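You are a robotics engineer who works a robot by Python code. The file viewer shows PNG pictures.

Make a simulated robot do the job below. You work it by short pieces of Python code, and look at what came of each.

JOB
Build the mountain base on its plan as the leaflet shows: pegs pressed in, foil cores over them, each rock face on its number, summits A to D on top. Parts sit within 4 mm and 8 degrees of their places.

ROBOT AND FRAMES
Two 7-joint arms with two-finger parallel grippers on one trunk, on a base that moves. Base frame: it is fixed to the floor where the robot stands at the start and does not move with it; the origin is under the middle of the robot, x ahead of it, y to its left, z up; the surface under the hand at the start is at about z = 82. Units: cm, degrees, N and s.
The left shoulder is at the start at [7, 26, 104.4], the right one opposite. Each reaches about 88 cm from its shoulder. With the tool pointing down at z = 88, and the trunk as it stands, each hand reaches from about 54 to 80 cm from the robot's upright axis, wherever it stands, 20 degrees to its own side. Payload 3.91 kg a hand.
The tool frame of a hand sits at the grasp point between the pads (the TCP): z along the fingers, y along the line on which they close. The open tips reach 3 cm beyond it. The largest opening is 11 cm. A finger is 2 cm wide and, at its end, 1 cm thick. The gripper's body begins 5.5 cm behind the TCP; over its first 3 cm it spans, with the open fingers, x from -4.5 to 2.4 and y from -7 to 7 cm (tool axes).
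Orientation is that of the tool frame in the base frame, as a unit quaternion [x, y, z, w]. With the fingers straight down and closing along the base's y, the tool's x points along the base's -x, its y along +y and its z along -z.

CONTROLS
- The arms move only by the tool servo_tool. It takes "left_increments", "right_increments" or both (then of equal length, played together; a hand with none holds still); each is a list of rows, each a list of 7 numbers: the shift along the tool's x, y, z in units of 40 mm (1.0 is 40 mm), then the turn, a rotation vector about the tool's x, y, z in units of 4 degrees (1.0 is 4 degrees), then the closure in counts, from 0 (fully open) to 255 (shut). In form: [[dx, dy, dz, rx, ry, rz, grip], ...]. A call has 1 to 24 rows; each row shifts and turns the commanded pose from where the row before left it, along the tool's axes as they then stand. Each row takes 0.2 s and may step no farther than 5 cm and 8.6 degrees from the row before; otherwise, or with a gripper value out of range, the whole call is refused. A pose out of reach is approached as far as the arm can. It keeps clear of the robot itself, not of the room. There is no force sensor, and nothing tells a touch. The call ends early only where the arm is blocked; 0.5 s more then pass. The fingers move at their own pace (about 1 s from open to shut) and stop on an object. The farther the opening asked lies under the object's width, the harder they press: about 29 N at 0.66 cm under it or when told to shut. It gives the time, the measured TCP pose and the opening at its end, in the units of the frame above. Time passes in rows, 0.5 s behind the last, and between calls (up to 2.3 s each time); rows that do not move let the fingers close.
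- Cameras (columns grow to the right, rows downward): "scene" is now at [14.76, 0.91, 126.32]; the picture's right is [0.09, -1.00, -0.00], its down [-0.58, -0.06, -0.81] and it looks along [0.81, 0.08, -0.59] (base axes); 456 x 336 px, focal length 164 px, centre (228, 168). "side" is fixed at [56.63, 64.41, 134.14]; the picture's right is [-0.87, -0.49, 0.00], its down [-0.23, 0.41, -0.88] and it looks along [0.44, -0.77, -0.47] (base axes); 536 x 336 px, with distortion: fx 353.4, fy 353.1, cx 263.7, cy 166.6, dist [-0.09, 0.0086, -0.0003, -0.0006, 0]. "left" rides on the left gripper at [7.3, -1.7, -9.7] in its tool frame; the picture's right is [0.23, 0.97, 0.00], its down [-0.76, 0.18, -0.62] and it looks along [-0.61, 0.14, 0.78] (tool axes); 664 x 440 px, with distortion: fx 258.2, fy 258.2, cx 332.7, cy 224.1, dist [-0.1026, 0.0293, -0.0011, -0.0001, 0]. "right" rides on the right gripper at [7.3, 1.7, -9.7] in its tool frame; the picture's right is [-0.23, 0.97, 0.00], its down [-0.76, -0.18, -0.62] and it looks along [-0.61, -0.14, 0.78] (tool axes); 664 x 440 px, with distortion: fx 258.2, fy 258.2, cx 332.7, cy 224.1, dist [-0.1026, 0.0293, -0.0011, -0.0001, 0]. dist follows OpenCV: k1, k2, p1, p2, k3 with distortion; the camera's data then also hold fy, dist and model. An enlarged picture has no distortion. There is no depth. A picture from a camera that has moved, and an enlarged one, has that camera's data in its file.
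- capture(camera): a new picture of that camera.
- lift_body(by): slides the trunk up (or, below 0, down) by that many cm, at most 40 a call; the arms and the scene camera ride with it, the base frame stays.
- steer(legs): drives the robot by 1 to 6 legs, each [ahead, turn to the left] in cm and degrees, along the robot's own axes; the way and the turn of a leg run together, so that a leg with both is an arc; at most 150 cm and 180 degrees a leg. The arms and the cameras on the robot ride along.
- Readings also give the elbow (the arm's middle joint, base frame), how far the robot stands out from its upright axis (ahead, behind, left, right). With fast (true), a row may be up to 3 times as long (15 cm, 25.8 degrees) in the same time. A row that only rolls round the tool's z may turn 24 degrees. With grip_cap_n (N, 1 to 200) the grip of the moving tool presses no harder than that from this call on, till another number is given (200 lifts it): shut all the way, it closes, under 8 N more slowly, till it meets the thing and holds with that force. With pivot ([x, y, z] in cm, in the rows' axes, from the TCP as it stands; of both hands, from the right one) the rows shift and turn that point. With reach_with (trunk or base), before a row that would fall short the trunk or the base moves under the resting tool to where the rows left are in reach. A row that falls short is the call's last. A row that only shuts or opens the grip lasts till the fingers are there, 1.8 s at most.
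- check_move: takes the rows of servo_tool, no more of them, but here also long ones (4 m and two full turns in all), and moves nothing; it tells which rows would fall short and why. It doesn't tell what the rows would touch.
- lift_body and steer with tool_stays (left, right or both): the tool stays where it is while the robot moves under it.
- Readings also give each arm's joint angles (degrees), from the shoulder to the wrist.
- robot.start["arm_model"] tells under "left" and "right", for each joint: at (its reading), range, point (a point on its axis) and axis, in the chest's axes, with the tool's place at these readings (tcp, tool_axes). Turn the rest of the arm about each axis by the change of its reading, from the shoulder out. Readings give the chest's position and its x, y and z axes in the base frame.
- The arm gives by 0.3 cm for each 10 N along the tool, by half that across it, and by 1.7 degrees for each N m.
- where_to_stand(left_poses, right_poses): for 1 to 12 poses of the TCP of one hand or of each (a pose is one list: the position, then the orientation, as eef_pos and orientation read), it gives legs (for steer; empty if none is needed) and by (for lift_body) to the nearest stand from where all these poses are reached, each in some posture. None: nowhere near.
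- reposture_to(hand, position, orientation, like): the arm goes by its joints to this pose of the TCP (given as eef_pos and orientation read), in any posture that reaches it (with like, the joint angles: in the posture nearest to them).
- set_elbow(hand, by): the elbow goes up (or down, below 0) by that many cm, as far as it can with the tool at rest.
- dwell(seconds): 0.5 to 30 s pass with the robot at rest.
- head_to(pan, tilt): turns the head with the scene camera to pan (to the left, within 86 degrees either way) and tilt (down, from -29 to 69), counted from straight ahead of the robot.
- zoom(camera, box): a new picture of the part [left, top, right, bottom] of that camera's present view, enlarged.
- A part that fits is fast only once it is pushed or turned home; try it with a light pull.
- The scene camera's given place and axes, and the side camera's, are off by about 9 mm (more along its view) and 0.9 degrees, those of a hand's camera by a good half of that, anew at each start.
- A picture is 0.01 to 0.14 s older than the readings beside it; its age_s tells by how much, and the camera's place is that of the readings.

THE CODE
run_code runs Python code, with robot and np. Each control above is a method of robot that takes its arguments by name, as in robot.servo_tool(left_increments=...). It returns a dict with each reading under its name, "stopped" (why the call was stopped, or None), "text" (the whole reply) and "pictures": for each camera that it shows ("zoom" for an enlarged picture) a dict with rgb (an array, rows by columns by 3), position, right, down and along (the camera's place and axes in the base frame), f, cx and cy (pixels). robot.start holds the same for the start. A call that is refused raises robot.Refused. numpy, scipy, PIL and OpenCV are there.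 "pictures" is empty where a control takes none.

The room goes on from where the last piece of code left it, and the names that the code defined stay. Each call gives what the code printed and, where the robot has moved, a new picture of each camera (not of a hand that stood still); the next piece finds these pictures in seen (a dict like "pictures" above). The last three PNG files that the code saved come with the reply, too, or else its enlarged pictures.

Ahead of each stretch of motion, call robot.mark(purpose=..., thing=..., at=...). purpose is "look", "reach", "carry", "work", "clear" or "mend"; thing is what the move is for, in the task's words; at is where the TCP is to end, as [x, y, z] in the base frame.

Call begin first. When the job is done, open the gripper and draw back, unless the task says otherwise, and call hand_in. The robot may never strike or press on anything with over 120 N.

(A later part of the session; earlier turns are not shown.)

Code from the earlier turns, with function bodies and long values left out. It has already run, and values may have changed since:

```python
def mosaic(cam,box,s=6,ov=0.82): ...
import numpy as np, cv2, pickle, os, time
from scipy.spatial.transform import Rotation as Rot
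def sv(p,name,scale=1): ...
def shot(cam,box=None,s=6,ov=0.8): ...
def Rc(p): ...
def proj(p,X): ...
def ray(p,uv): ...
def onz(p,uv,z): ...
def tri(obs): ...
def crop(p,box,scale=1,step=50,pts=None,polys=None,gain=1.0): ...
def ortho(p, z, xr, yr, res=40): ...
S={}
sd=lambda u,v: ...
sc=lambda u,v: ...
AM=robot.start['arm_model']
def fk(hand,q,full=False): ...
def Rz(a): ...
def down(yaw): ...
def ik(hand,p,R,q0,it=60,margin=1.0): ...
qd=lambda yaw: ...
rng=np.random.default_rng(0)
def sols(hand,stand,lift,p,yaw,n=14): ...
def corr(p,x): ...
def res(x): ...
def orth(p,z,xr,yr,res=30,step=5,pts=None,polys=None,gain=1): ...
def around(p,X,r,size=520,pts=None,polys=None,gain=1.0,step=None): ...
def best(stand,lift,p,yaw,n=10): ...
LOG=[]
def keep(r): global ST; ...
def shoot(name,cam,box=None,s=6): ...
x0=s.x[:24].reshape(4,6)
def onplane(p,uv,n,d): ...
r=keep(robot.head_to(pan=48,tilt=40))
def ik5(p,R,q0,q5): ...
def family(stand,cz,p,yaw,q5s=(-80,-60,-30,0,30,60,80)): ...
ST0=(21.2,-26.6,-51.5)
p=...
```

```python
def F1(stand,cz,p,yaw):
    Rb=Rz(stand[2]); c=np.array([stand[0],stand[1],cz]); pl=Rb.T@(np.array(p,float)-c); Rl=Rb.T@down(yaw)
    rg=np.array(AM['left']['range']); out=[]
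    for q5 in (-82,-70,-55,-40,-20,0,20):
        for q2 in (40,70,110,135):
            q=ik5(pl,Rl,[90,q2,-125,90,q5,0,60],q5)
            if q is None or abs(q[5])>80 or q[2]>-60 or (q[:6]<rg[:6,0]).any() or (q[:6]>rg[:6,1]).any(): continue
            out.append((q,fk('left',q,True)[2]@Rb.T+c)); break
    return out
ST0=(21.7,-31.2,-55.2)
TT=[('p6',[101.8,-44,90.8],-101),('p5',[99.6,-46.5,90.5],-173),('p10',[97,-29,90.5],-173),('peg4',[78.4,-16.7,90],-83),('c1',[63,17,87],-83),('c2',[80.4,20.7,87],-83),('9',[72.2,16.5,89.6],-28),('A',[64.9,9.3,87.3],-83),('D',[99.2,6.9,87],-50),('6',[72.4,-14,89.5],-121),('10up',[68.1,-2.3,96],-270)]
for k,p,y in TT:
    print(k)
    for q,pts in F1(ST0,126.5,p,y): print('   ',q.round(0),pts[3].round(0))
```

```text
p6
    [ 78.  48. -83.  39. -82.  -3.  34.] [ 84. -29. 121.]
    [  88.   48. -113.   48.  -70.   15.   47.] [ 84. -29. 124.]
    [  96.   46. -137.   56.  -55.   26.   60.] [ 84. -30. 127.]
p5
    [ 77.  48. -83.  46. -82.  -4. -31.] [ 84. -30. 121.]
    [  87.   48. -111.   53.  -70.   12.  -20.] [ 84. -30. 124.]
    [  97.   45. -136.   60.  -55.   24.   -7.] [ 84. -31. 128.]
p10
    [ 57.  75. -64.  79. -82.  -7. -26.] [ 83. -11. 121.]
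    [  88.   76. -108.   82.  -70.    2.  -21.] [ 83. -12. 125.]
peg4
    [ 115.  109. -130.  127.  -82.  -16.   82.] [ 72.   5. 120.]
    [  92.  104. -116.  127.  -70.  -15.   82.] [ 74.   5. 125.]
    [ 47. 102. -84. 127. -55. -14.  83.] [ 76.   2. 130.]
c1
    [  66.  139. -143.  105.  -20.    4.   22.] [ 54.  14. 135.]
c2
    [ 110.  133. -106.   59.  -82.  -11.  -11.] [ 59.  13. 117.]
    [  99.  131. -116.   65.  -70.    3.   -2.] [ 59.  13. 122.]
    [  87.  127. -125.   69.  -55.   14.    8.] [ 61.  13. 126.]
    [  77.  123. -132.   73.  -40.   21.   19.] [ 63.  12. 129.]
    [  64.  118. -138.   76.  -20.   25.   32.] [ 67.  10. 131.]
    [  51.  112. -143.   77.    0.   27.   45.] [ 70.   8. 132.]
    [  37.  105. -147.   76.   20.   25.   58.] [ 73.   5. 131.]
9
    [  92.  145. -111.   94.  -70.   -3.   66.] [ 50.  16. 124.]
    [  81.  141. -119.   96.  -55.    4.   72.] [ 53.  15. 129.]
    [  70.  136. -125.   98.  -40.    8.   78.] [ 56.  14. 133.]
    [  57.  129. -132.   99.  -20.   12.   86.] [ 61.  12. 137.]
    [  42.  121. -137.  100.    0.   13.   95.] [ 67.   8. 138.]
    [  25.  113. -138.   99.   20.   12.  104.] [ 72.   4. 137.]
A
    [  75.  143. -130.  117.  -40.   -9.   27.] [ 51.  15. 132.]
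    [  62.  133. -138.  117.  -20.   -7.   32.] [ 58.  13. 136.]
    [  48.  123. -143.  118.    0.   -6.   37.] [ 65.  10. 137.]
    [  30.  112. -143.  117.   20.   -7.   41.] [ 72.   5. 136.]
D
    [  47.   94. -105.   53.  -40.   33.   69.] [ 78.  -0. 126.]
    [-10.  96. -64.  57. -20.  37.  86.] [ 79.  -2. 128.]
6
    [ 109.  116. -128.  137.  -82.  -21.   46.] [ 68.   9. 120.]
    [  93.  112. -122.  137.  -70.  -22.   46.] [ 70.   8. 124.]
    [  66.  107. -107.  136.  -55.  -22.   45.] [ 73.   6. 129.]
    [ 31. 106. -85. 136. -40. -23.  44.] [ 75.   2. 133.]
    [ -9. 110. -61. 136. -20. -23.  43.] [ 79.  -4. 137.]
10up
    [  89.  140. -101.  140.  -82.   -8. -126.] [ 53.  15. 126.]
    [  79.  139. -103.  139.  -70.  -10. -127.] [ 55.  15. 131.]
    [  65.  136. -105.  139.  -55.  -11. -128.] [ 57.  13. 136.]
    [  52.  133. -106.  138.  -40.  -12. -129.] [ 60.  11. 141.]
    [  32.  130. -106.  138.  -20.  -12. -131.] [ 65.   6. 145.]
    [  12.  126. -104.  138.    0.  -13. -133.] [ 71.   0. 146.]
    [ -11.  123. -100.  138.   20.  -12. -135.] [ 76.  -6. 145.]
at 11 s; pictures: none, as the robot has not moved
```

```python
mot=r'''
def reading():
    return np.array(ST['left_eef_pos'],float),Rot.from_quat(ST['left_orientation']).as_matrix()
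def yaw_of(R): return np.degrees(np.arctan2(-R[1,0],-R[0,0]))
def gcount(w): return float(np.clip(255*(1-w/11.0),0,255))
CMD={}
def setcmd(p,yaw,g=None):
    CMD['p']=np.array(p,float); CMD['yaw']=float(yaw); CMD['R']=down(yaw)
    if g is not None: CMD['g']=g
def chaikin(P,r):
    # round the corners of a polyline (rows: x,y,z,yaw,grip)
    out=[P[0]]
    for i in range(1,len(P)-1):
        a,b,c=P[i-1],P[i],P[i+1]
        la=np.linalg.norm((b-a)[:3]); lc=np.linalg.norm((c-b)[:3])
        ri=r[i-1] if hasattr(r,'__len__') else r
        ta=min(ri/max(la,1e-6),0.5); tc=min(ri/max(lc,1e-6),0.5)
        s=b+(a-b)*ta; e=b+(c-b)*tc
        for t in np.linspace(0,1,9): out.append((1-t)**2*s+2*t*(1-t)*b+t*t*e)
    out.append(P[-1]); return np.array(out)
def plan(wps,v=3.5,w=8.0,r=3.0,acc=1.2,vend=None):
    # wps: (x,y,z[,yaw[,grip]]) ; returns samples
    P=[np.r_[CMD['p'],CMD['yaw'],CMD['g']]]
    for q in wps:
        q=list(q); q=q+[None]*(5-len(q)); P.append(np.array([P[-1][i] if q[i] is None else q[i] for i in range(5)],float))
    P=chaikin(P,r)
    d=np.diff(P,axis=0); ds=np.maximum(np.linalg.norm(d[:,:3],axis=1),np.abs(d[:,3])*v/w)+1e-9
    s=np.r_[0,np.cumsum(ds)]; Ltot=s[-1]
    for n in range(1,200):
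        i=np.arange(n); vv=np.minimum(np.minimum(acc*(i+1),(vend or acc)+acc*(n-1-i)),v)
        if vv.sum()>=Ltot: break
    ss=np.cumsum(vv)*Ltot/vv.sum()
    return np.stack([np.interp(ss,s,P[:,k]) for k in range(5)],1)
def torows(Q,tilt=None):
    p,R=CMD['p'].copy(),CMD['R'].copy(); rows=[]
    for q in Q:
        R2=down(q[3]) if tilt is None else down(q[3])@tilt
        rows.append([float(x) for x in np.r_[R.T@(q[:3]-p)/4,Rot.from_matrix(R.T@R2).as_rotvec(degrees=True)/4,np.clip(round(q[4]),0,255)]])
        p,R=q[:3],R2
    return rows
def brief():
    p,R=reading()
    print('t',ST['t'],'tcp',p,'yaw %.2f'%yaw_of(R),'lean',np.degrees(R[:2,2]).round(2),'cmd-err',p-CMD['p'],'w',ST['left_gripper_width'],'q',np.round(ST['left_joint angles']).astype(int),'elbow',np.round(ST['left_elbow']),'chestz',ST['chest position'][2],'stopped',ST['stopped'])
def check(wps,**k):
    rows=torows(plan(wps,**k)); out=[]
    if len(rows)>24:
        Q=plan(wps,**k); idx=np.unique(np.linspace(0,len(Q)-1,24).round().astype(int)); rows=torows(Q[idx])
    print(len(plan(wps,**k)),'rows:',robot.check_move(left_increments=rows)['text'])
def play(Q,cap=None,**kw):
    n=len(Q); parts=int(np.ceil(n/24)); 
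    for idx in np.array_split(np.arange(n),parts):
        rows=torows(Q[idx]); k=dict(kw)
        if cap is not None: k['grip_cap_n']=cap
        r=keep(robot.servo_tool(left_increments=rows,**k)); q=Q[idx[-1]]; setcmd(q[:3],q[3],q[4])
        extra=[l for l in r['text'].split('\n') if l.split(':')[0] not in robot.start or l.startswith('stopped')]
        if extra: print(extra)
        brief()
        if r['stopped'] or np.linalg.norm(reading()[0]-CMD['p'])>0.8:
            print('!! short or stopped'); raise RuntimeError('move fell short')
    return r
def go(wps,cap=None,**k): return play(plan(wps,**k),cap)
def grip(g,cap=None):
    return play(np.array([np.r_[CMD['p'],CMD['yaw'],g]]),cap)
'''
open('mot.py','w').write(mot); exec(mot)
p,R=reading(); setcmd([54.55,20.55,127.08],yaw_of(R),0); CMD['R']=R
wps=[(61,21,108,-50,0)]
check(wps)
robot.mark(purpose='reach',thing='pegs',at=[61,21,108])
go(wps)
```

```text
9 rows: every row is in reach
["left joints allow a turn about the tool's z of: [280.0, -60.0]"]
t 13.4 tcp [ 60.84  21.08 108.01] yaw -49.95 lean [0.15 0.06] cmd-err [-0.16  0.08  0.01] w 10.99 q [ 130   57 -136  110  -73   16  112] elbow [ 48.  40. 141.] chestz 127.48 stopped None
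at 13 s; pictures: scene, left, side
```

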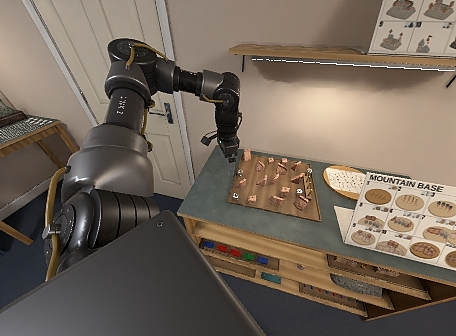

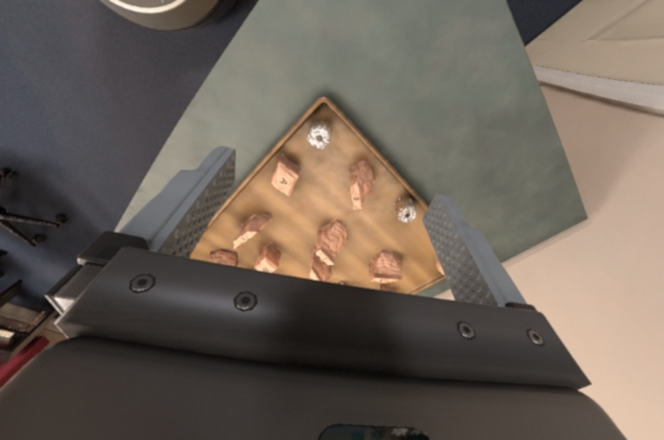

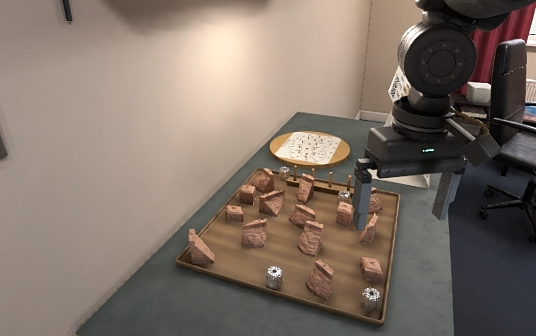

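```python
shoot('left2','left',[60,0,600,320]); shoot('side2','side',[330,90,500,250]); shoot('scene3','scene',[190,100,400,240])
sv(crop(S['left2'],[0,0,3500,2090],0.45,100),'a.png')
sv(orth(corr(S['left2'],x0[2]),25,(-10,60),(-45,45),10,10,gain=1.5),'b.png')
```

```text
at 13 s; pictures: a.png, b.png
```

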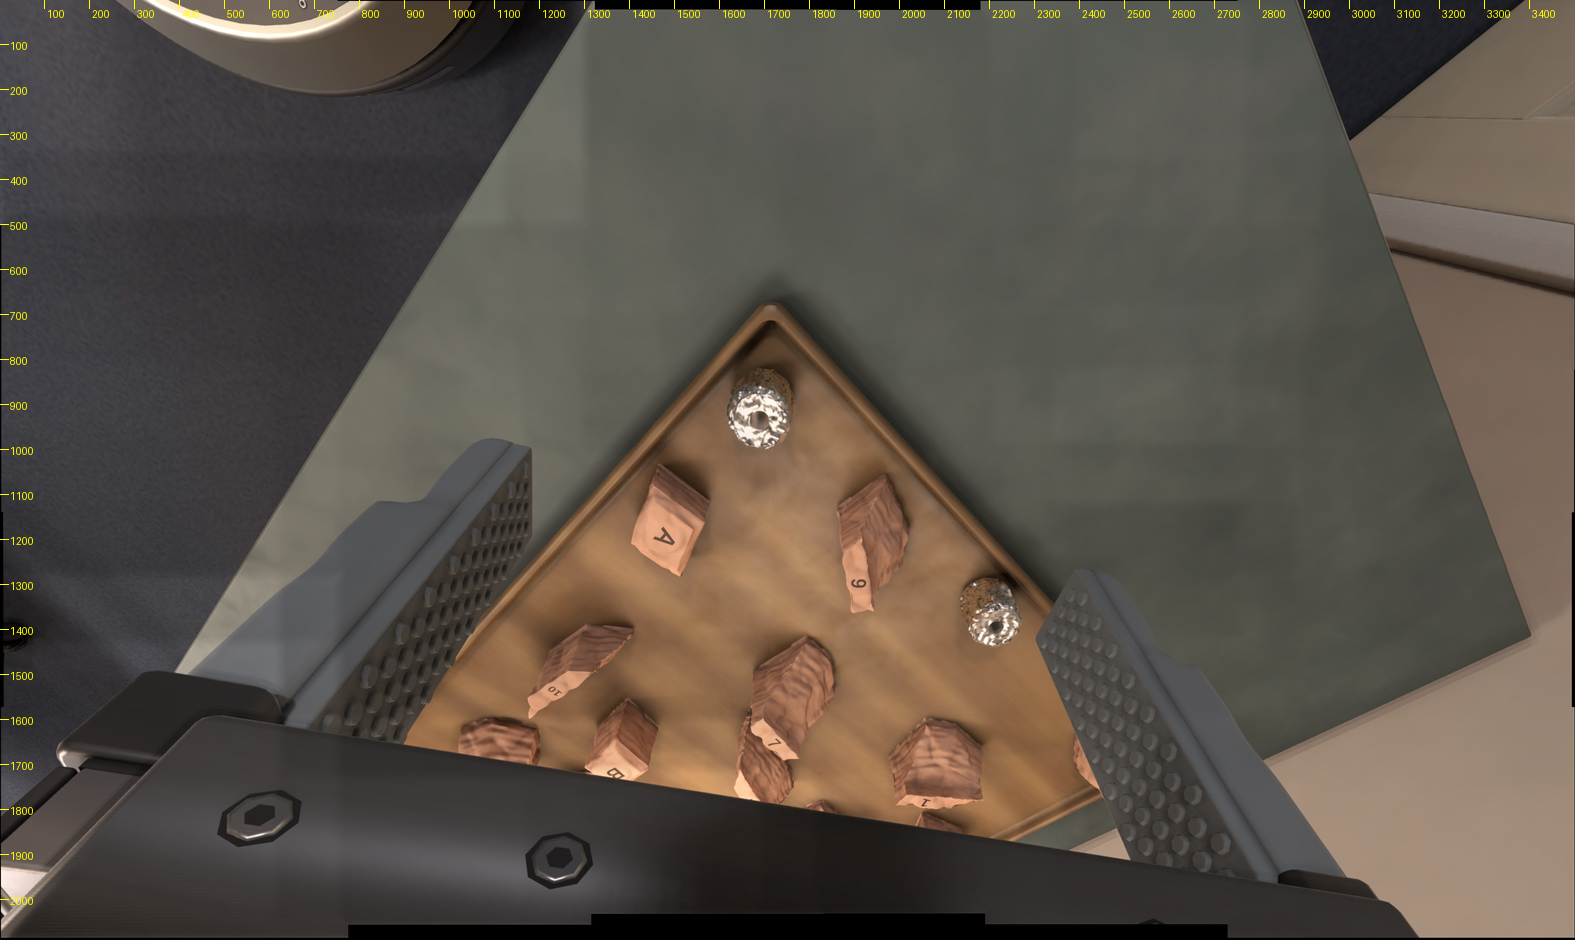

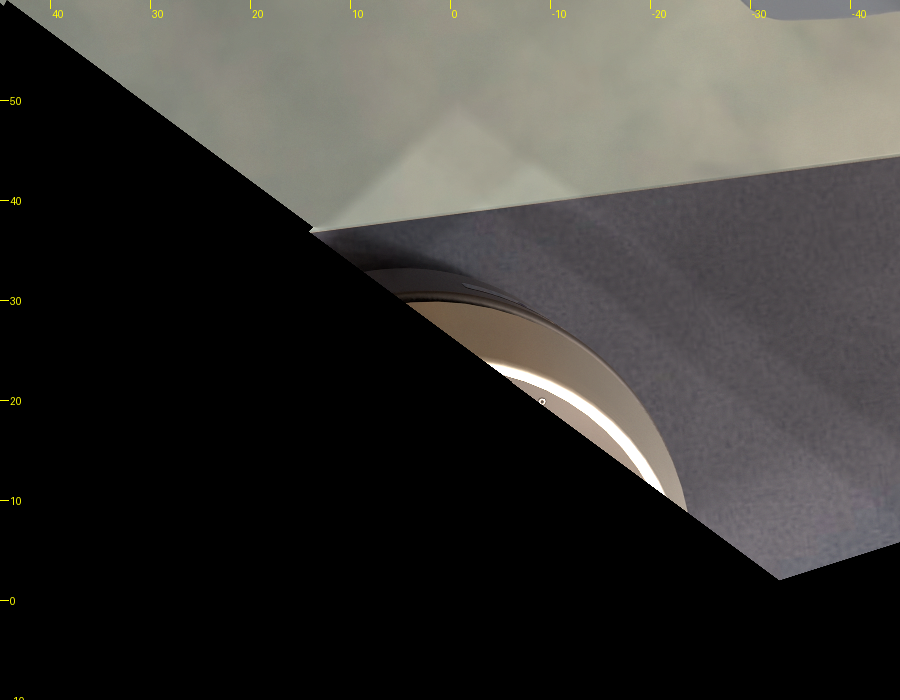

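```python
robot.mark(purpose='reach',thing='pegs',at=[61,21,108])
r=keep(robot.steer(legs=[[0,-29.8]],tool_stays='left')); print(r['text'])
```

```text
t: 15.7
left_eef_pos: [61.09, 20.76, 108.0]
left_orientation: [0.422, 0.906, 0.0, 0.001]
left_gripper_width: 10.99
left_joint angles: [140.4, 70.9, -140.5, 115.3, -82.2, 12.4, 112.0]
left_elbow: [48.9, 40.97, 137.15]
right_eef_pos: [25.79, -57.78, 135.73]
right_orientation: [0.289, 0.957, 0.001, 0.001]
right_gripper_width: 11.0
right_joint angles: [148.3, 18.4, -146.4, 73.6, -84.4, 59.0, 119.3]
right_elbow: [3.51, -45.82, 157.36]
trunk travel left (down, up): [-78.5, 15.5]
robot x, y, heading: [0.13, -0.1, -33.5]
stands out: [58.7, 28.4, 69.0, 44.3]
chest position: [0.07, -0.13, 127.55]
chest axes: [[0.8323, -0.5543, -0.0002], [0.5543, 0.8323, 0.0005], [-0.0001, -0.0005, 1.0]]
head pan, tilt: [48.0, 39.9]
cut short: leg 1
at 16 s; pictures: scene, right, side
```

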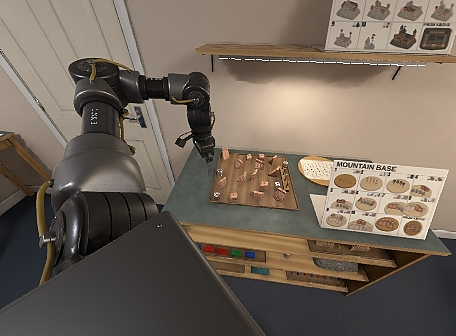

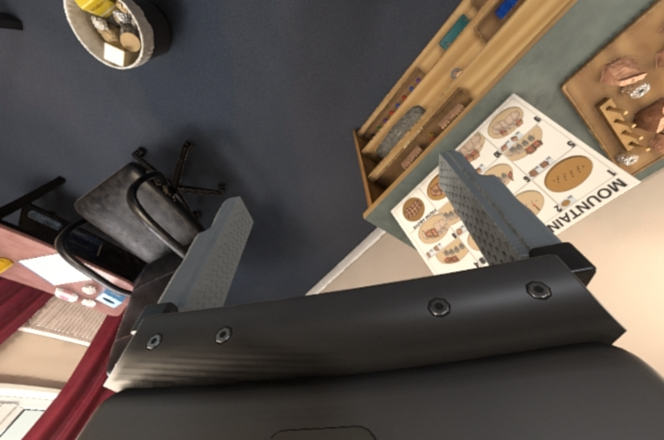

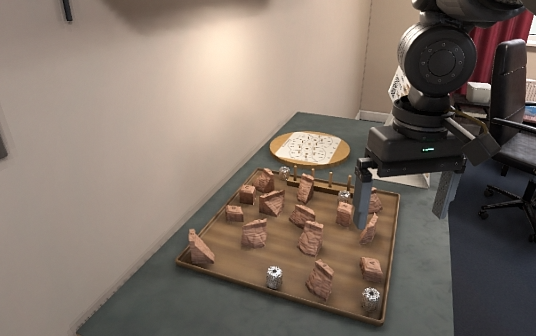

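```python
p,R=reading(); setcmd(p,yaw_of(R),0)
def vcheck(stand,cz,poses,show=True):
    th0=np.degrees(np.arctan2(ST['chest axes'][0][1],ST['chest axes'][0][0])); c0=np.array(ST['chest position'])
    c=np.array([stand[0],stand[1],cz]); Q=[]
    prev=np.r_[CMD['p'],CMD['yaw'],0]
    for q in poses:
        pp=Rz(th0-stand[2])@(np.array(q[:3],float)-c)+c0; n=np.r_[pp,q[3]+th0-stand[2],0]
        if abs(n[3]-prev[3])>170: Q.append((n+prev)/2); print('(split)')
        Q.append(n); prev=n
    t=robot.check_move(left_increments=torows(np.array(Q)))['text']
    return t
pegs=[(80,-10,100,-83),(78.4,-16.7,90,-83),(78.4,-16.7,96,-83),(99.5,-43.7,96,-83),(99.5,-43.7,89,-83),(97,-30,96,-83)]
for stand in [(21.7,-31.2,-55.2),(23.7,-35.4,-45),(24.3,-36,-38)]:
    print('==',stand,np.array(stand[:2])+(Rz(stand[2])@[7,26,0])[:2])
    print('pegs',vcheck(stand,127.5,pegs))
    for k,p,y in TT:
        hv=(p[0],p[1],96,y)
        print(k,vcheck(stand,127.5,[(85,-10,100,-83),(97,-35,96,-83),hv,(p[0],p[1],p[2],y),hv,(97,-35,96,-83)]))
```

```text
, 5 at its end (1 is at the shoulder); short by 22.4 cm and 10.0 degrees; another posture of the arm reaches the last pose; with reach_with the robot looks for a place from which the rows are in reach)
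c2 left hand would fall short: row 1, 2 (row 1: joint 3, 5 at its end (1 is at the shoulder); short by 22.4 cm and 10.0 degrees; another posture of the arm reaches the last pose; with reach_with the robot looks for a place from which the rows are in reach)
9 left hand would fall short: row 1, 2 (row 1: joint 3, 5 at its end (1 is at the shoulder); short by 22.4 cm and 10.0 degrees; another posture of the arm reaches the last pose; with reach_with the robot looks for a place from which the rows are in reach)
A left hand would fall short: row 1, 2 (row 1: joint 3, 5 at its end (1 is at the shoulder); short by 22.4 cm and 10.0 degrees; another posture of the arm reaches the last pose; with reach_with the robot looks for a place from which the rows are in reach)
D left hand would fall short: row 1, 2 (row 1: joint 3, 5 at its end (1 is at the shoulder); short by 22.4 cm and 10.0 degrees; another posture of the arm reaches the last pose; with reach_with the robot looks for a place from which the rows are in reach)
6 left hand would fall short: row 1, 2 (row 1: joint 3, 5 at its end (1 is at the shoulder); short by 22.4 cm and 10.0 degrees; another posture of the arm reaches the last pose; with reach_with the robot looks for a place from which the rows are in reach)
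(split)
(split)
10up left hand would fall short: row 1, 2 (row 1: joint 3, 5 at its end (1 is at the shoulder); short by 22.4 cm and 10.0 degrees; another posture of the arm reaches the last pose; with reach_with the robot looks for a place from which the rows are in reach)
== (23.7, -35.4, -45) [ 47.035 -21.965]
pegs left hand would fall short: row 1, 2 (row 1: joint 3, 5 at its end (1 is at the shoulder); short by 16.9 cm and 18.0 degrees; another posture of the arm reaches the last pose; with reach_with the robot looks for a place from which the rows are in reach)
p6 left hand would fall short: row 1, 2 (row 1: joint 3, 5 at its end (1 is at the shoulder); short by 15.4 cm and 17.0 degrees; another posture of the arm reaches the last pose; with reach_with the robot looks for a place from which the rows are in reach)
p5 left hand would fall short: row 1, 2 (row 1: joint 3, 5 at its end (1 is at the shoulder); short by 15.4 cm and 17.0 degrees; another posture of the arm reaches the last pose; with reach_with the robot looks for a place from which the rows are in reach)
p10 left hand would fall short: row 1, 2 (row 1: joint 3, 5 at its end (1 is at the shoulder); short by 15.4 cm and 17.0 degrees; another posture of the arm reaches the last pose; with reach_with the robot looks for a place from which the rows are in reach)
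peg4 left hand would fall short: row 1, 2 (row 1: joint 3, 5 at its end (1 is at the shoulder); short by 15.4 cm and 17.0 degrees; another posture of the arm reaches the last pose; with reach_with the robot looks for a place from which the rows are in reach)
c1 left hand would fall short: row 1, 2 (row 1: joint 3, 5 at its end (1 is at the shoulder); short by 15.4 cm and 17.0 degrees; another posture of the arm reaches the last pose; with reach_with the robot looks for a place from which the rows are in reach)
c2 left hand would fall short: row 1, 2 (row 1: joint 3, 5 at its end (1 is at the shoulder); short by 15.4 cm and 17.0 degrees; another posture of the arm reaches the last pose; with reach_with the robot looks for a place from which the rows are in reach)
9 left hand would fall short: row 1, 2 (row 1: joint 3, 5 at its end (1 is at the shoulder); short by 15.4 cm and 17.0 degrees; another posture of the arm reaches the last pose; with reach_with the robot looks for a place from which the rows are in reach)
A left hand would fall short: row 1, 2 (row 1: joint 3, 5 at its end (1 is at the shoulder); short by 15.4 cm and 17.0 degrees; another posture of the arm reaches the last pose; with reach_with the robot looks for a place from which the rows are in reach)
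D left hand would fall short: row 1, 2 (row 1: joint 3, 5 at its end (1 is at the shoulder); short by 15.4 cm and 17.0 degrees; another posture of the arm reaches the last pose; with reach_with the robot looks for a place from which the rows are in reach)
6 left hand would fall short: row 1, 2, 3 (row 1: joint 3, 5 at its end (1 is at the shoulder); short by 15.4 cm and 17.0 degrees; another posture of the arm reaches the last pose; with reach_with the robot looks for a place from which the rows are in reach)
(split)
(split)
10up left hand would fall short: row 1, 2 (row 1: joint 3, 5 at its end (1 is at the shoulder); short by 15.4 cm and 17.0 degrees; another posture of the arm reaches the last pose; with reach_with the robot looks for a place from which the rows are in reach)
== (24.3, -36, -38) [ 45.823 -19.821]
pegs left hand would fall short: row 1, 2 (row 1: joint 3, 5 at its end (1 is at the shoulder); short by 9.6 cm and 19.0 degrees; another posture of the arm reaches the last pose; with reach_with the robot looks for a place from which the rows are in reach)
p6 left hand would fall short: row 1 (row 1: joint 3, 5 at its end (1 is at the shoulder); short by 7.5 cm and 16.0 degrees; another posture of the arm reaches the last pose; with reach_with the robot looks for a place from which the rows are in reach)
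p5 left hand would fall short: row 1 (row 1: joint 3, 5 at its end (1 is at the shoulder); short by 7.5 cm and 16.0 degrees; another posture of the arm reaches the last pose; with reach_with the robot looks for a place from which the rows are in reach)
p10 left hand would fall short: row 1 (row 1: joint 3, 5 at its end (1 is at the shoulder); short by 7.5 cm and 16.0 degrees; another posture of the arm reaches the last pose; with reach_with the robot looks for a place from which the rows are in reach)
peg4 left hand would fall short: row 1 (row 1: joint 3, 5 at its end (1 is at the shoulder); short by 7.5 cm and 16.0 degrees; another posture of the arm reaches the last pose; with reach_with the robot looks for a place from which the rows are in reach)
c1 left hand would fall short: row 1 (row 1: joint 3, 5 at its end (1 is at the shoulder); short by 7.5 cm and 16.0 degrees; another posture of the arm reaches the last pose; with reach_with the robot looks for a place from which the rows are in reach)
c2 left hand would fall short: row 1 (row 1: joint 3, 5 at its end (1 is at the shoulder); short by 7.5 cm and 16.0 degrees; another posture of the arm reaches the last pose; with reach_with the robot looks for a place from which the rows are in reach)
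9 left hand would fall short: row 1 (row 1: joint 3, 5 at its end (1 is at the shoulder); short by 7.5 cm and 16.0 degrees; another posture of the arm reaches the last pose; with reach_with the robot looks for a place from which the rows are in reach)
A left hand would fall short: row 1 (row 1: joint 3, 5 at its end (1 is at the shoulder); short by 7.5 cm and 16.0 degrees; another posture of the arm reaches the last pose; with reach_with the robot looks for a place from which the rows are in reach)
D left hand would fall short: row 1 (row 1: joint 3, 5 at its end (1 is at the shoulder); short by 7.5 cm and 16.0 degrees; another posture of the arm reaches the last pose; with reach_with the robot looks for a place from which the rows are in reach)
6 left hand would fall short: row 1 (row 1: joint 3, 5 at its end (1 is at the shoulder); short by 7.5 cm and 16.0 degrees; another posture of the arm reaches the last pose; with reach_with the robot looks for a place from which the rows are in reach)
(split)
(split)
10up left hand would fall short: row 1 (row 1: joint 3, 5 at its end (1 is at the shoulder); short by 7.5 cm and 16.0 degrees; another posture of the arm reaches the last pose; with reach_with the robot looks for a place from which the rows are in reach)
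at 16 s; pictures: scene, side
```

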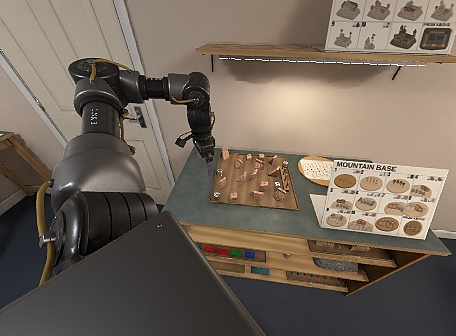

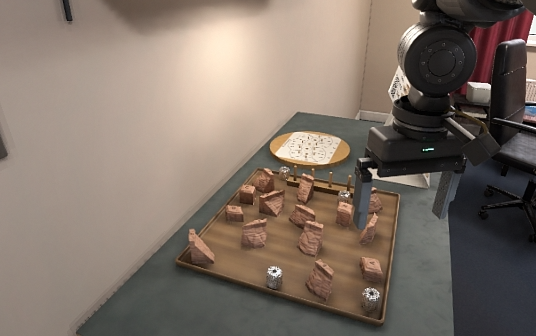

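```python
RG=np.array(AM['left']['range'])
def track(q,targets,wts=np.ones(7),bias=None,k=0.0,nsub=1):
    q=np.array(q,float); out=[]
    for p,R in targets:
        for it in range(12):
            tcp,T,pts,axs=fk('left',q,True)
            e=np.r_[p-tcp,20*Rot.from_matrix(R@T.T).as_rotvec()]
            if np.linalg.norm(e)<0.01 and it>0: break
            J=np.vstack([np.cross(axs,tcp-pts).T,20*axs.T]); free=np.ones(7)
            for _ in range(4):
                W=wts*free; Jw=J*W; Ji=Jw.T@np.linalg.inv(J@Jw.T+0.05*np.eye(6)); dq=np.degrees(Ji@e)
                if bias is not None and it==0: dq+=(np.eye(7)-Ji@J)@(free*k*(bias-q))
                bad=((q<=RG[:,0]+1e-6)&(dq<0))|((q>=RG[:,1]-1e-6)&(dq>0))
                if not bad.any(): break
                free[bad]=0
            dq*=min(1,10/max(np.abs(dq).max(),1e-9)); q=np.clip(q+dq,RG[:,0],RG[:,1])
        out.append((q.copy(),np.linalg.norm(e)))
    return out
def between(qa,qb,n=30):
    pa,Ra=fk('left',qa); pb,Rb=fk('left',qb); rv=Rot.from_matrix(Rb@Ra.T).as_rotvec()
    return [(pa+(pb-pa)*t,Rot.from_rotvec(rv*t).as_matrix()@Ra) for t in np.linspace(0,1,n+1)[1:]]
for i in range(1,len(LOG)):
    qa,qb=np.array(LOG[i-1]['left_joint angles']),np.array(LOG[i]['left_joint angles'])
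    if np.abs(qa-qb).max()>3: print(qa,'->',qb,'\n   min-norm',track(qa,between(qa,qb))[-1][0].round(1))
```

```text
[ 133.9   18.2 -117.9   84.4  -83.8   42.1  148.1] -> [ 160.5   48.2 -140.8  113.5  -84.1   40.8  162.9] 
   min-norm [ 160.6   48.2 -140.9  113.5  -84.    40.8  162.9]
[ 160.5   48.2 -140.7  113.5  -84.1   40.8  162.9] -> [ 130.2   56.7 -136.2  109.7  -72.7   15.7  112.3] 
   min-norm [ 135.7   52.9 -147.   110.5  -64.7   17.8  113.9]
[ 130.2   56.7 -136.2  109.7  -72.7   15.7  112.3] -> [ 140.4   70.9 -140.5  115.3  -82.2   12.4  112. ] 
   min-norm [ 140.2   71.  -140.2  115.3  -82.4   12.4  112. ]
at 16 s; pictures: none, as the robot has not moved
```

```python
def short(t): return 'ok' if t.startswith('every') else t.replace('left hand would fall short: ','').replace('(1 is at the shoulder)','').split('; another')[0].split('; with')[0][:110]
for stand,cz in [((21.7,-31.2,-55.2),127.5),((21.7,-31.2,-55.2),130),((23.7,-35.4,-45),127.5)]:
    print('==',stand,cz)
    for k,p,y in TT:
        hv=(p[0],p[1],96,y)
        print(k,short(vcheck(stand,cz,[(90,-25,104,-83),(97,-35,96,-83),hv,(p[0],p[1],p[2],y),hv,(97,-35,96,-83)])))
```

```text
== (21.7, -31.2, -55.2) 127.5
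p6 row 1 (row 1: joint 3, 5 at its end ; short by 6.9 cm and 8.0 degrees
p5 row 1 (row 1: joint 3, 5 at its end ; short by 6.9 cm and 8.0 degrees
p10 row 1 (row 1: joint 3, 5 at its end ; short by 6.9 cm and 8.0 degrees
peg4 row 1 (row 1: joint 3, 5 at its end ; short by 6.9 cm and 8.0 degrees
c1 row 1 (row 1: joint 3, 5 at its end ; short by 6.9 cm and 8.0 degrees
c2 row 1 (row 1: joint 3, 5 at its end ; short by 6.9 cm and 8.0 degrees
9 row 1 (row 1: joint 3, 5 at its end ; short by 6.9 cm and 8.0 degrees
A row 1 (row 1: joint 3, 5 at its end ; short by 6.9 cm and 8.0 degrees
D row 1 (row 1: joint 3, 5 at its end ; short by 6.9 cm and 8.0 degrees
6 row 1 (row 1: joint 3, 5 at its end ; short by 6.9 cm and 8.0 degrees
(split)
(split)
10up row 1 (row 1: joint 3, 5 at its end ; short by 6.9 cm and 8.0 degrees
== (21.7, -31.2, -55.2) 130
p6 row 1 (row 1: joint 3, 5 at its end ; short by 6.0 cm and 6.0 degrees
p5 row 1 (row 1: joint 3, 5 at its end ; short by 6.0 cm and 6.0 degrees
p10 row 1 (row 1: joint 3, 5 at its end ; short by 6.0 cm and 6.0 degrees
peg4 row 1 (row 1: joint 3, 5 at its end ; short by 6.0 cm and 6.0 degrees
c1 row 1 (row 1: joint 3, 5 at its end ; short by 6.0 cm and 6.0 degrees
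c2 row 1 (row 1: joint 3, 5 at its end ; short by 6.0 cm and 6.0 degrees
9 row 1 (row 1: joint 3, 5 at its end ; short by 6.0 cm and 6.0 degrees
A row 1 (row 1: joint 3, 5 at its end ; short by 6.0 cm and 6.0 degrees
D row 1 (row 1: joint 3, 5 at its end ; short by 6.0 cm and 6.0 degrees
6 row 1 (row 1: joint 3, 5 at its end ; short by 6.0 cm and 6.0 degrees
(split)
(split)
10up row 1 (row 1: joint 3, 5 at its end ; short by 6.0 cm and 6.0 degrees
== (23.7, -35.4, -45) 127.5
p6 ok
p5 ok
p10 ok
peg4 ok
c1 ok
c2 ok
9 ok
A ok
D ok
6 ok
(split)
(split)
10up ok
at 16 s; pictures: scene, side
```

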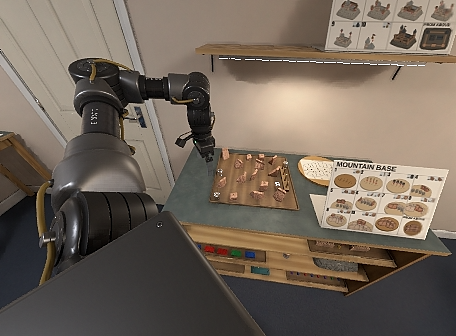

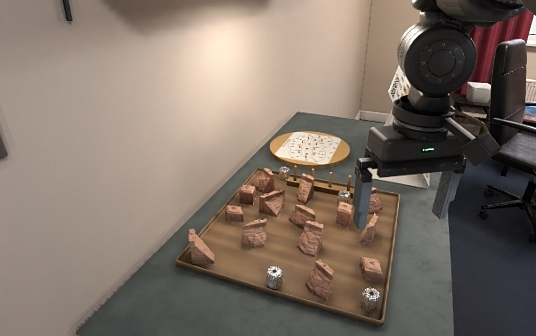

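```python
def chest_targets(poses):  # (stand,cz,p,yaw)
    out=[]
    for stand,cz,p,yaw in poses:
        Rb=Rz(stand[2]); out.append((Rb.T@(np.array(p,float)-[stand[0],stand[1],cz]),Rb.T@down(yaw)))
    return out
q=np.array(ST['left_joint angles'])
for tgt in [(70,12,98),(71,10,98),(72,14,98),(70,12,97)]:
    P0=CMD['p']; tg=chest_targets([((0.1,-0.1,-33.5),127.5,P0+(np.array(tgt)-P0)*t,-50) for t in np.linspace(0,1,20)])
    q1,e=track(q,tg)[-1]; q1b=ik5(*tg[-1],q1,-63)
    for qq in (q1,q1b):
        o=track(qq,chest_targets([((0.1,-0.1,h),127.5,tgt,-50) for h in np.linspace(-33.5,-57.3,30)]))
        print(tgt,qq.round(0),'->',o[-1][0].round(0),round(max(e for _,e in o),2))
```

```text
(70, 12, 98) [ 113.   52. -139.   91.  -60.   14.  110.] -> [ 81.  99. -89. 102. -82.  -0. 101.] 0.02
(70, 12, 98) [ 111.   53. -134.   90.  -63.   12.  109.] -> [ 81.  99. -89. 102. -82.  -0. 101.] 0.01
(71, 10, 98) [ 111.   48. -138.   87.  -59.   16.  110.] -> [ 87.  95. -94. 100. -84.  -1. 102.] 0.01
(71, 10, 98) [ 109.   50. -132.   86.  -63.   14.  109.] -> [ 88.  95. -94. 100. -84.  -1. 102.] 0.01
(72, 14, 98) [ 113.   52. -140.   85.  -60.   16.  105.] -> [ 89.  99. -95.  96. -84.  -0.  94.] 0.0
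(72, 14, 98) [ 110.   54. -135.   85.  -63.   14.  103.] -> [ 89.  99. -95.  96. -84.  -0.  94.] 0.01
(70, 12, 97) [ 112.   52. -139.   90.  -59.   13.  110.] -> [  98.   99. -105.  102.  -84.   -3.  100.] 0.0
(70, 12, 97) [ 109.   53. -132.   89.  -63.   11.  108.] -> [  99.   99. -105.  101.  -84.   -3.  100.] 0.0
at 16 s; pictures: none, as the robot has not moved
```

```python
wps=[(71,13,97,-50,0)]
check(wps)
robot.mark(purpose='reach',thing='pegs',at=[71,13,97])
go(wps)
r=keep(robot.steer(legs=[[0,-19]],tool_stays='left')); print(r['text'].split('\n')[-1],ST['robot x, y, heading']); brief()
shoot('left3','left',[100,0,600,320]); sv(crop(S['left3'],[0,0,3200,2090],0.45,100),'a.png')
```

```text
7 rows: every row is in reach
["left joints allow a turn about the tool's z of: [280.0, -70.0]"]
t 17.6 tcp [70.9  13.02 97.1 ] yaw -50.05 lean [0.15 0.06] cmd-err [-0.1   0.02  0.1 ] w 10.99 q [ 105   55 -126   86  -67   10  104] elbow [ 56.  29. 132.] chestz 127.51 stopped None
head pan, tilt: [48.0, 39.9] [0.13, 0.2, -52.4]
t 21.3 tcp [71.03 13.45 97.08] yaw -49.95 lean [0.3  0.11] cmd-err [0.03 0.45 0.08] w 10.99 q [ 114   91 -122   97  -82   -2   99] elbow [ 56.  31. 127.] chestz 127.52 stopped None
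at 21 s; pictures: scene, right, left, side, a.png
```

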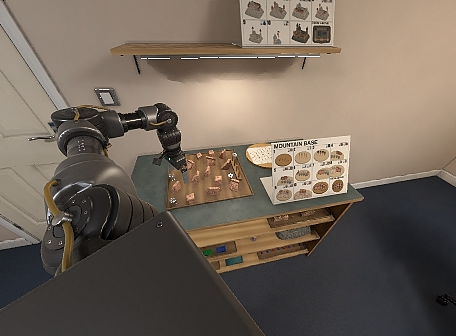

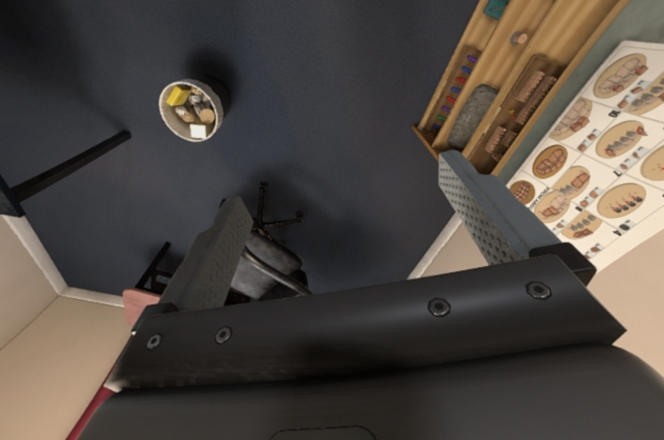

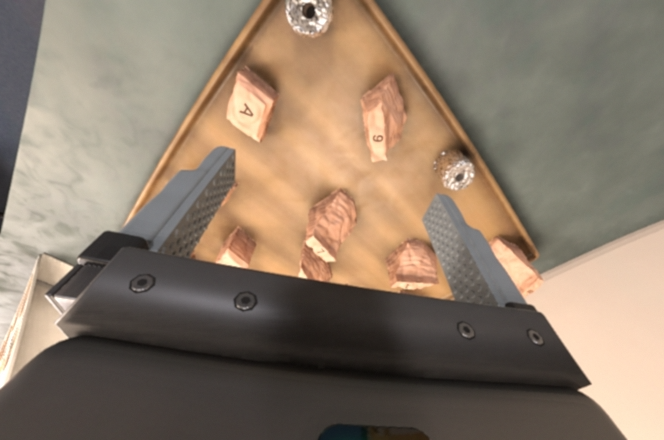

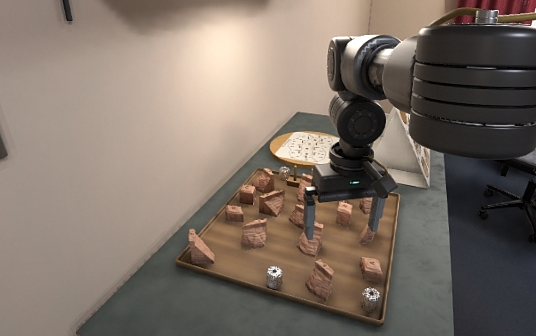

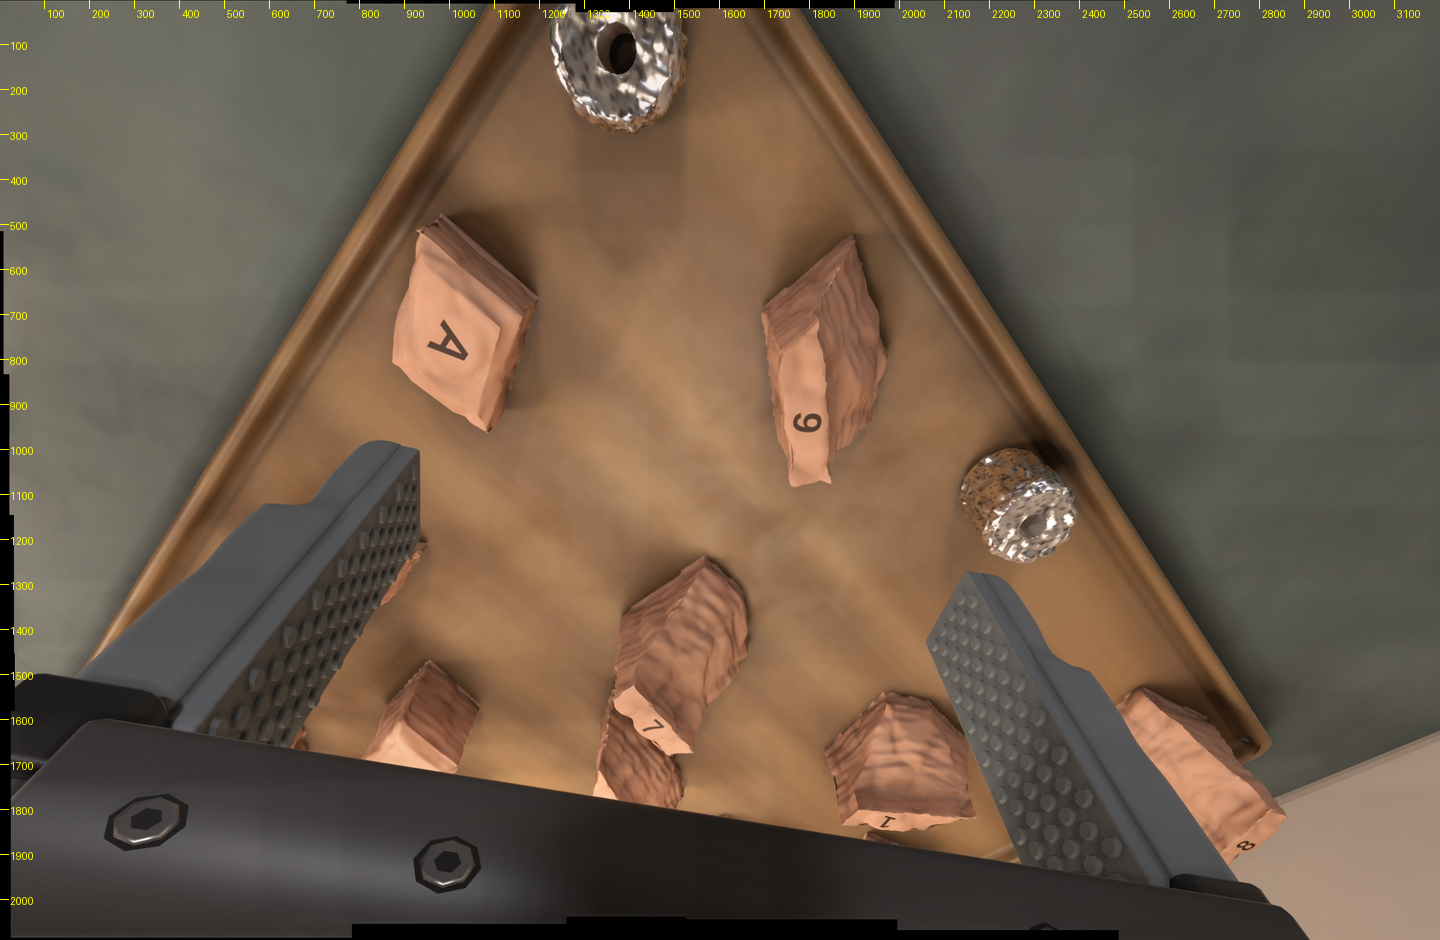

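```python
def native(p,uv):
    K=np.array([[p['f'],0,p['cx']],[0,p['fy'],p['cy']],[0,0,1]]); u=cv2.undistortPoints(np.array(uv,float).reshape(-1,1,2),K,np.array(p['dist'])).reshape(-1,2)
    return u*p['f']+[p['cx'],p['cy']]
pr=seen['right']; print('bin',onz(pr,native(pr,[(192,110)]),28),'leg',onz(pr,native(pr,[(128,135)]),0),'chair',onz(pr,native(pr,[(263,185),(300,215)]),3))
b=onz(pr,native(pr,[(192,110)]),28)[0]
assert np.hypot(b[0]-23.7,b[1]+35.4)>55
robot.mark(purpose='reach',thing='pegs',at=[92,-13,97])
r=keep(robot.steer(legs=[[12,-8]])); print(r['text'].split('\n')[-1],ST['robot x, y, heading']); p,R=reading(); setcmd(p,yaw_of(R)); brief()
shoot('left4','left',[60,0,600,320]); sv(crop(S['left4'],[0,0,3500,2090],0.45,100),'a.png')
```

```text
bin [[ -42.228 -107.575   28.   ]] leg [[ -87.984 -149.541    0.   ]] chair [[  -3.563 -148.19     3.   ]
 [  26.009 -160.806    3.   ]]
head pan, tilt: [48.0, 39.9] [6.54, -10.36, -60.5]
t 23.3 tcp [78.85 -6.67 97.11] yaw -58.05 lean [0.31 0.09] cmd-err [0. 0. 0.] w 10.99 q [ 114   91 -122   97  -83   -2   99] elbow [ 67.  13. 127.] chestz 127.47 stopped None
at 23 s; pictures: scene, right, left, side, a.png
```

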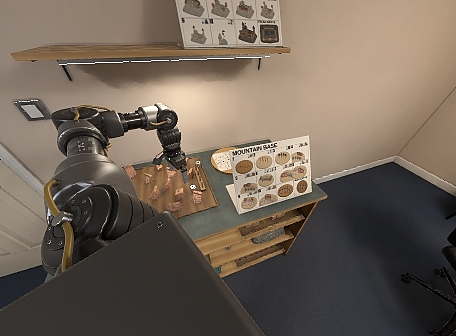

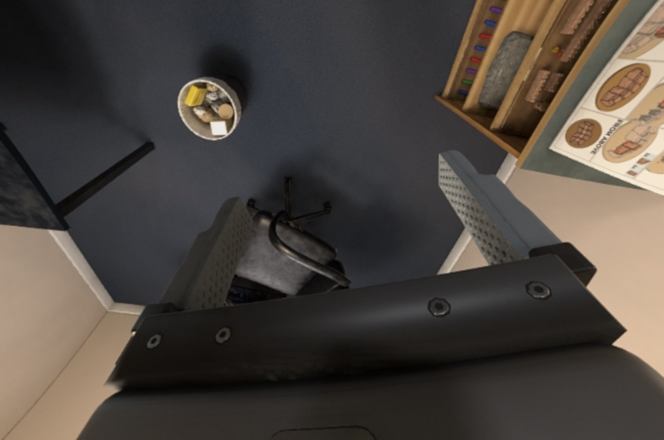

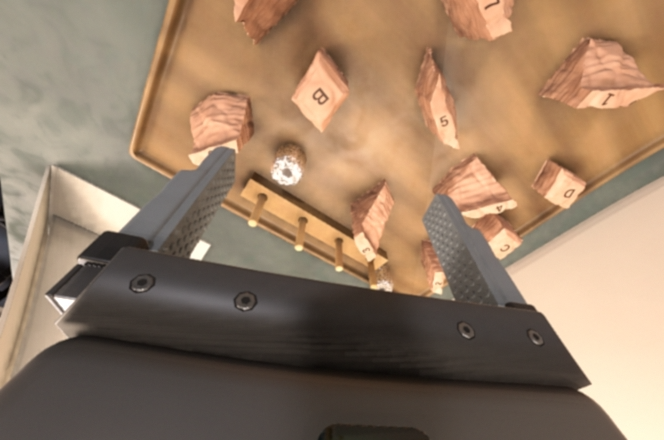

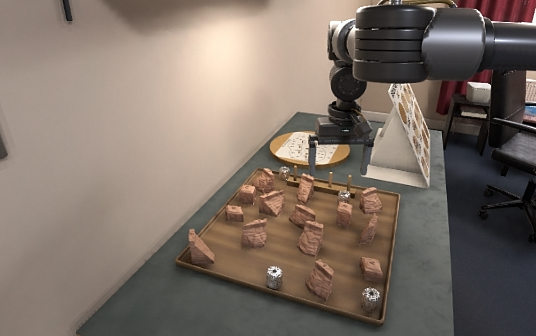

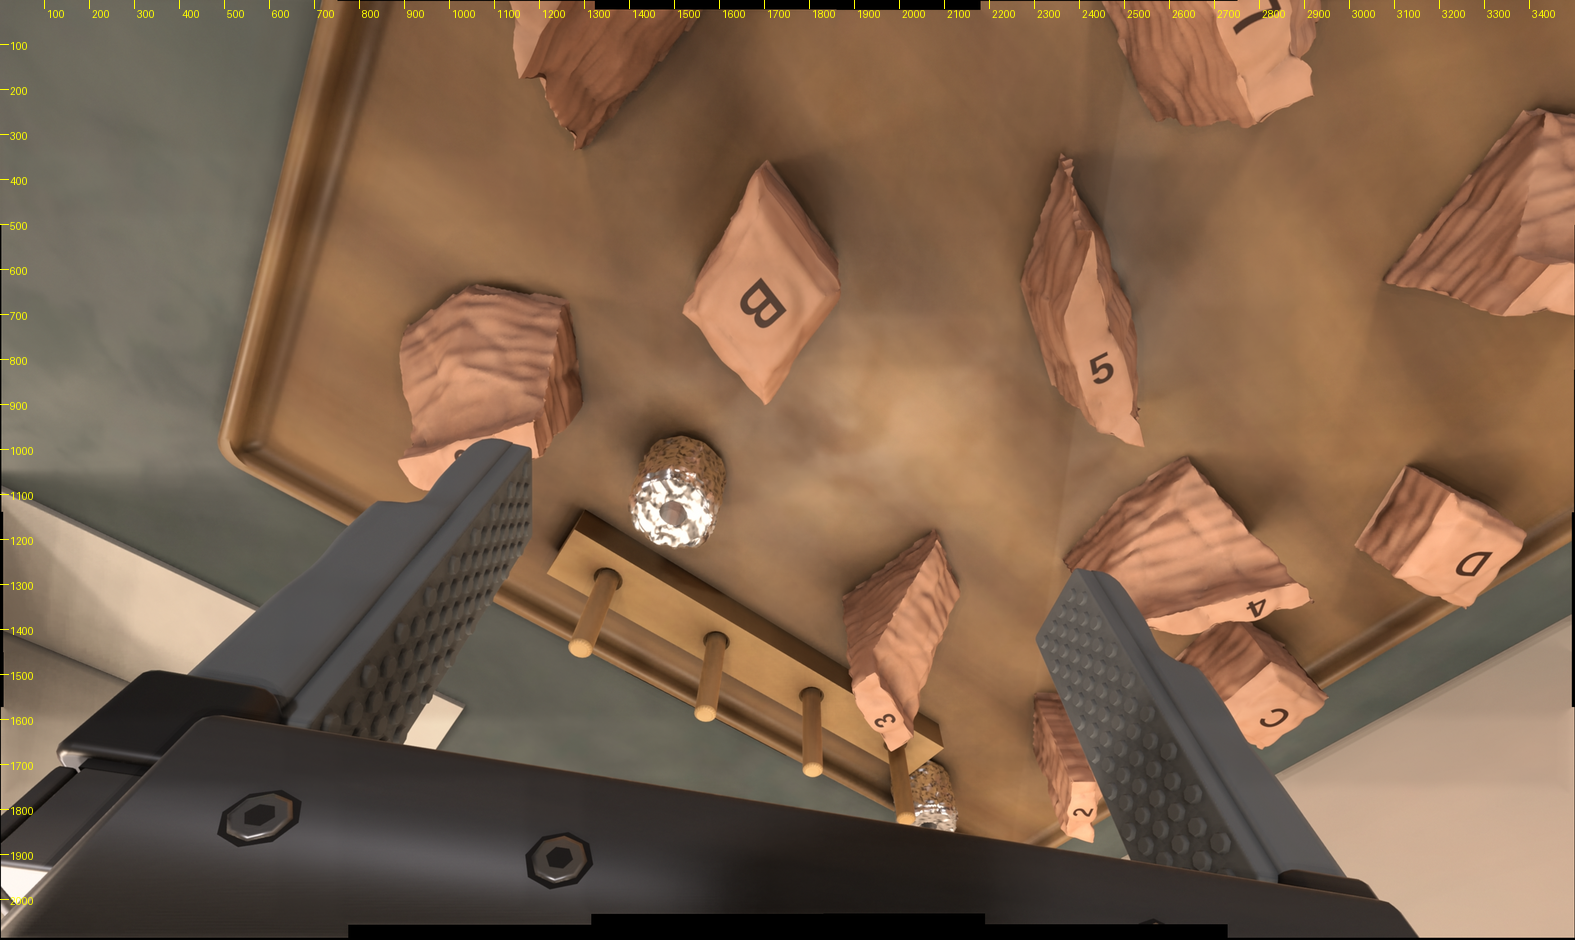

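```python
shoot('left4b','left',[520,0,664,200])
robot.mark(purpose='reach',thing='pegs',at=[92,-13,97])
r=keep(robot.steer(legs=[[15,0],[15.7,15.5]])); print(r['text'].split('\n')[-1],ST['robot x, y, heading'],ST['chest position']); p,R=reading(); setcmd(p,yaw_of(R)); brief()
shoot('left5','left',[0,0,664,320]); sv(crop(S['left5'],[0,0,4400,2090],0.36,200),'a.png')
```

```text
head pan, tilt: [48.0, 39.9] [23.82, -36.14, -45.7] [23.39, -35.96, 127.48]
t 25.9 tcp [ 92.28 -14.09  97.12] yaw -43.07 lean [0.4  0.09] cmd-err [0. 0. 0.] w 10.99 q [ 114   91 -122   97  -83   -2   99] elbow [ 76.   2. 127.] chestz 127.48 stopped None
at 26 s; pictures: scene, right, left, side, a.png
```

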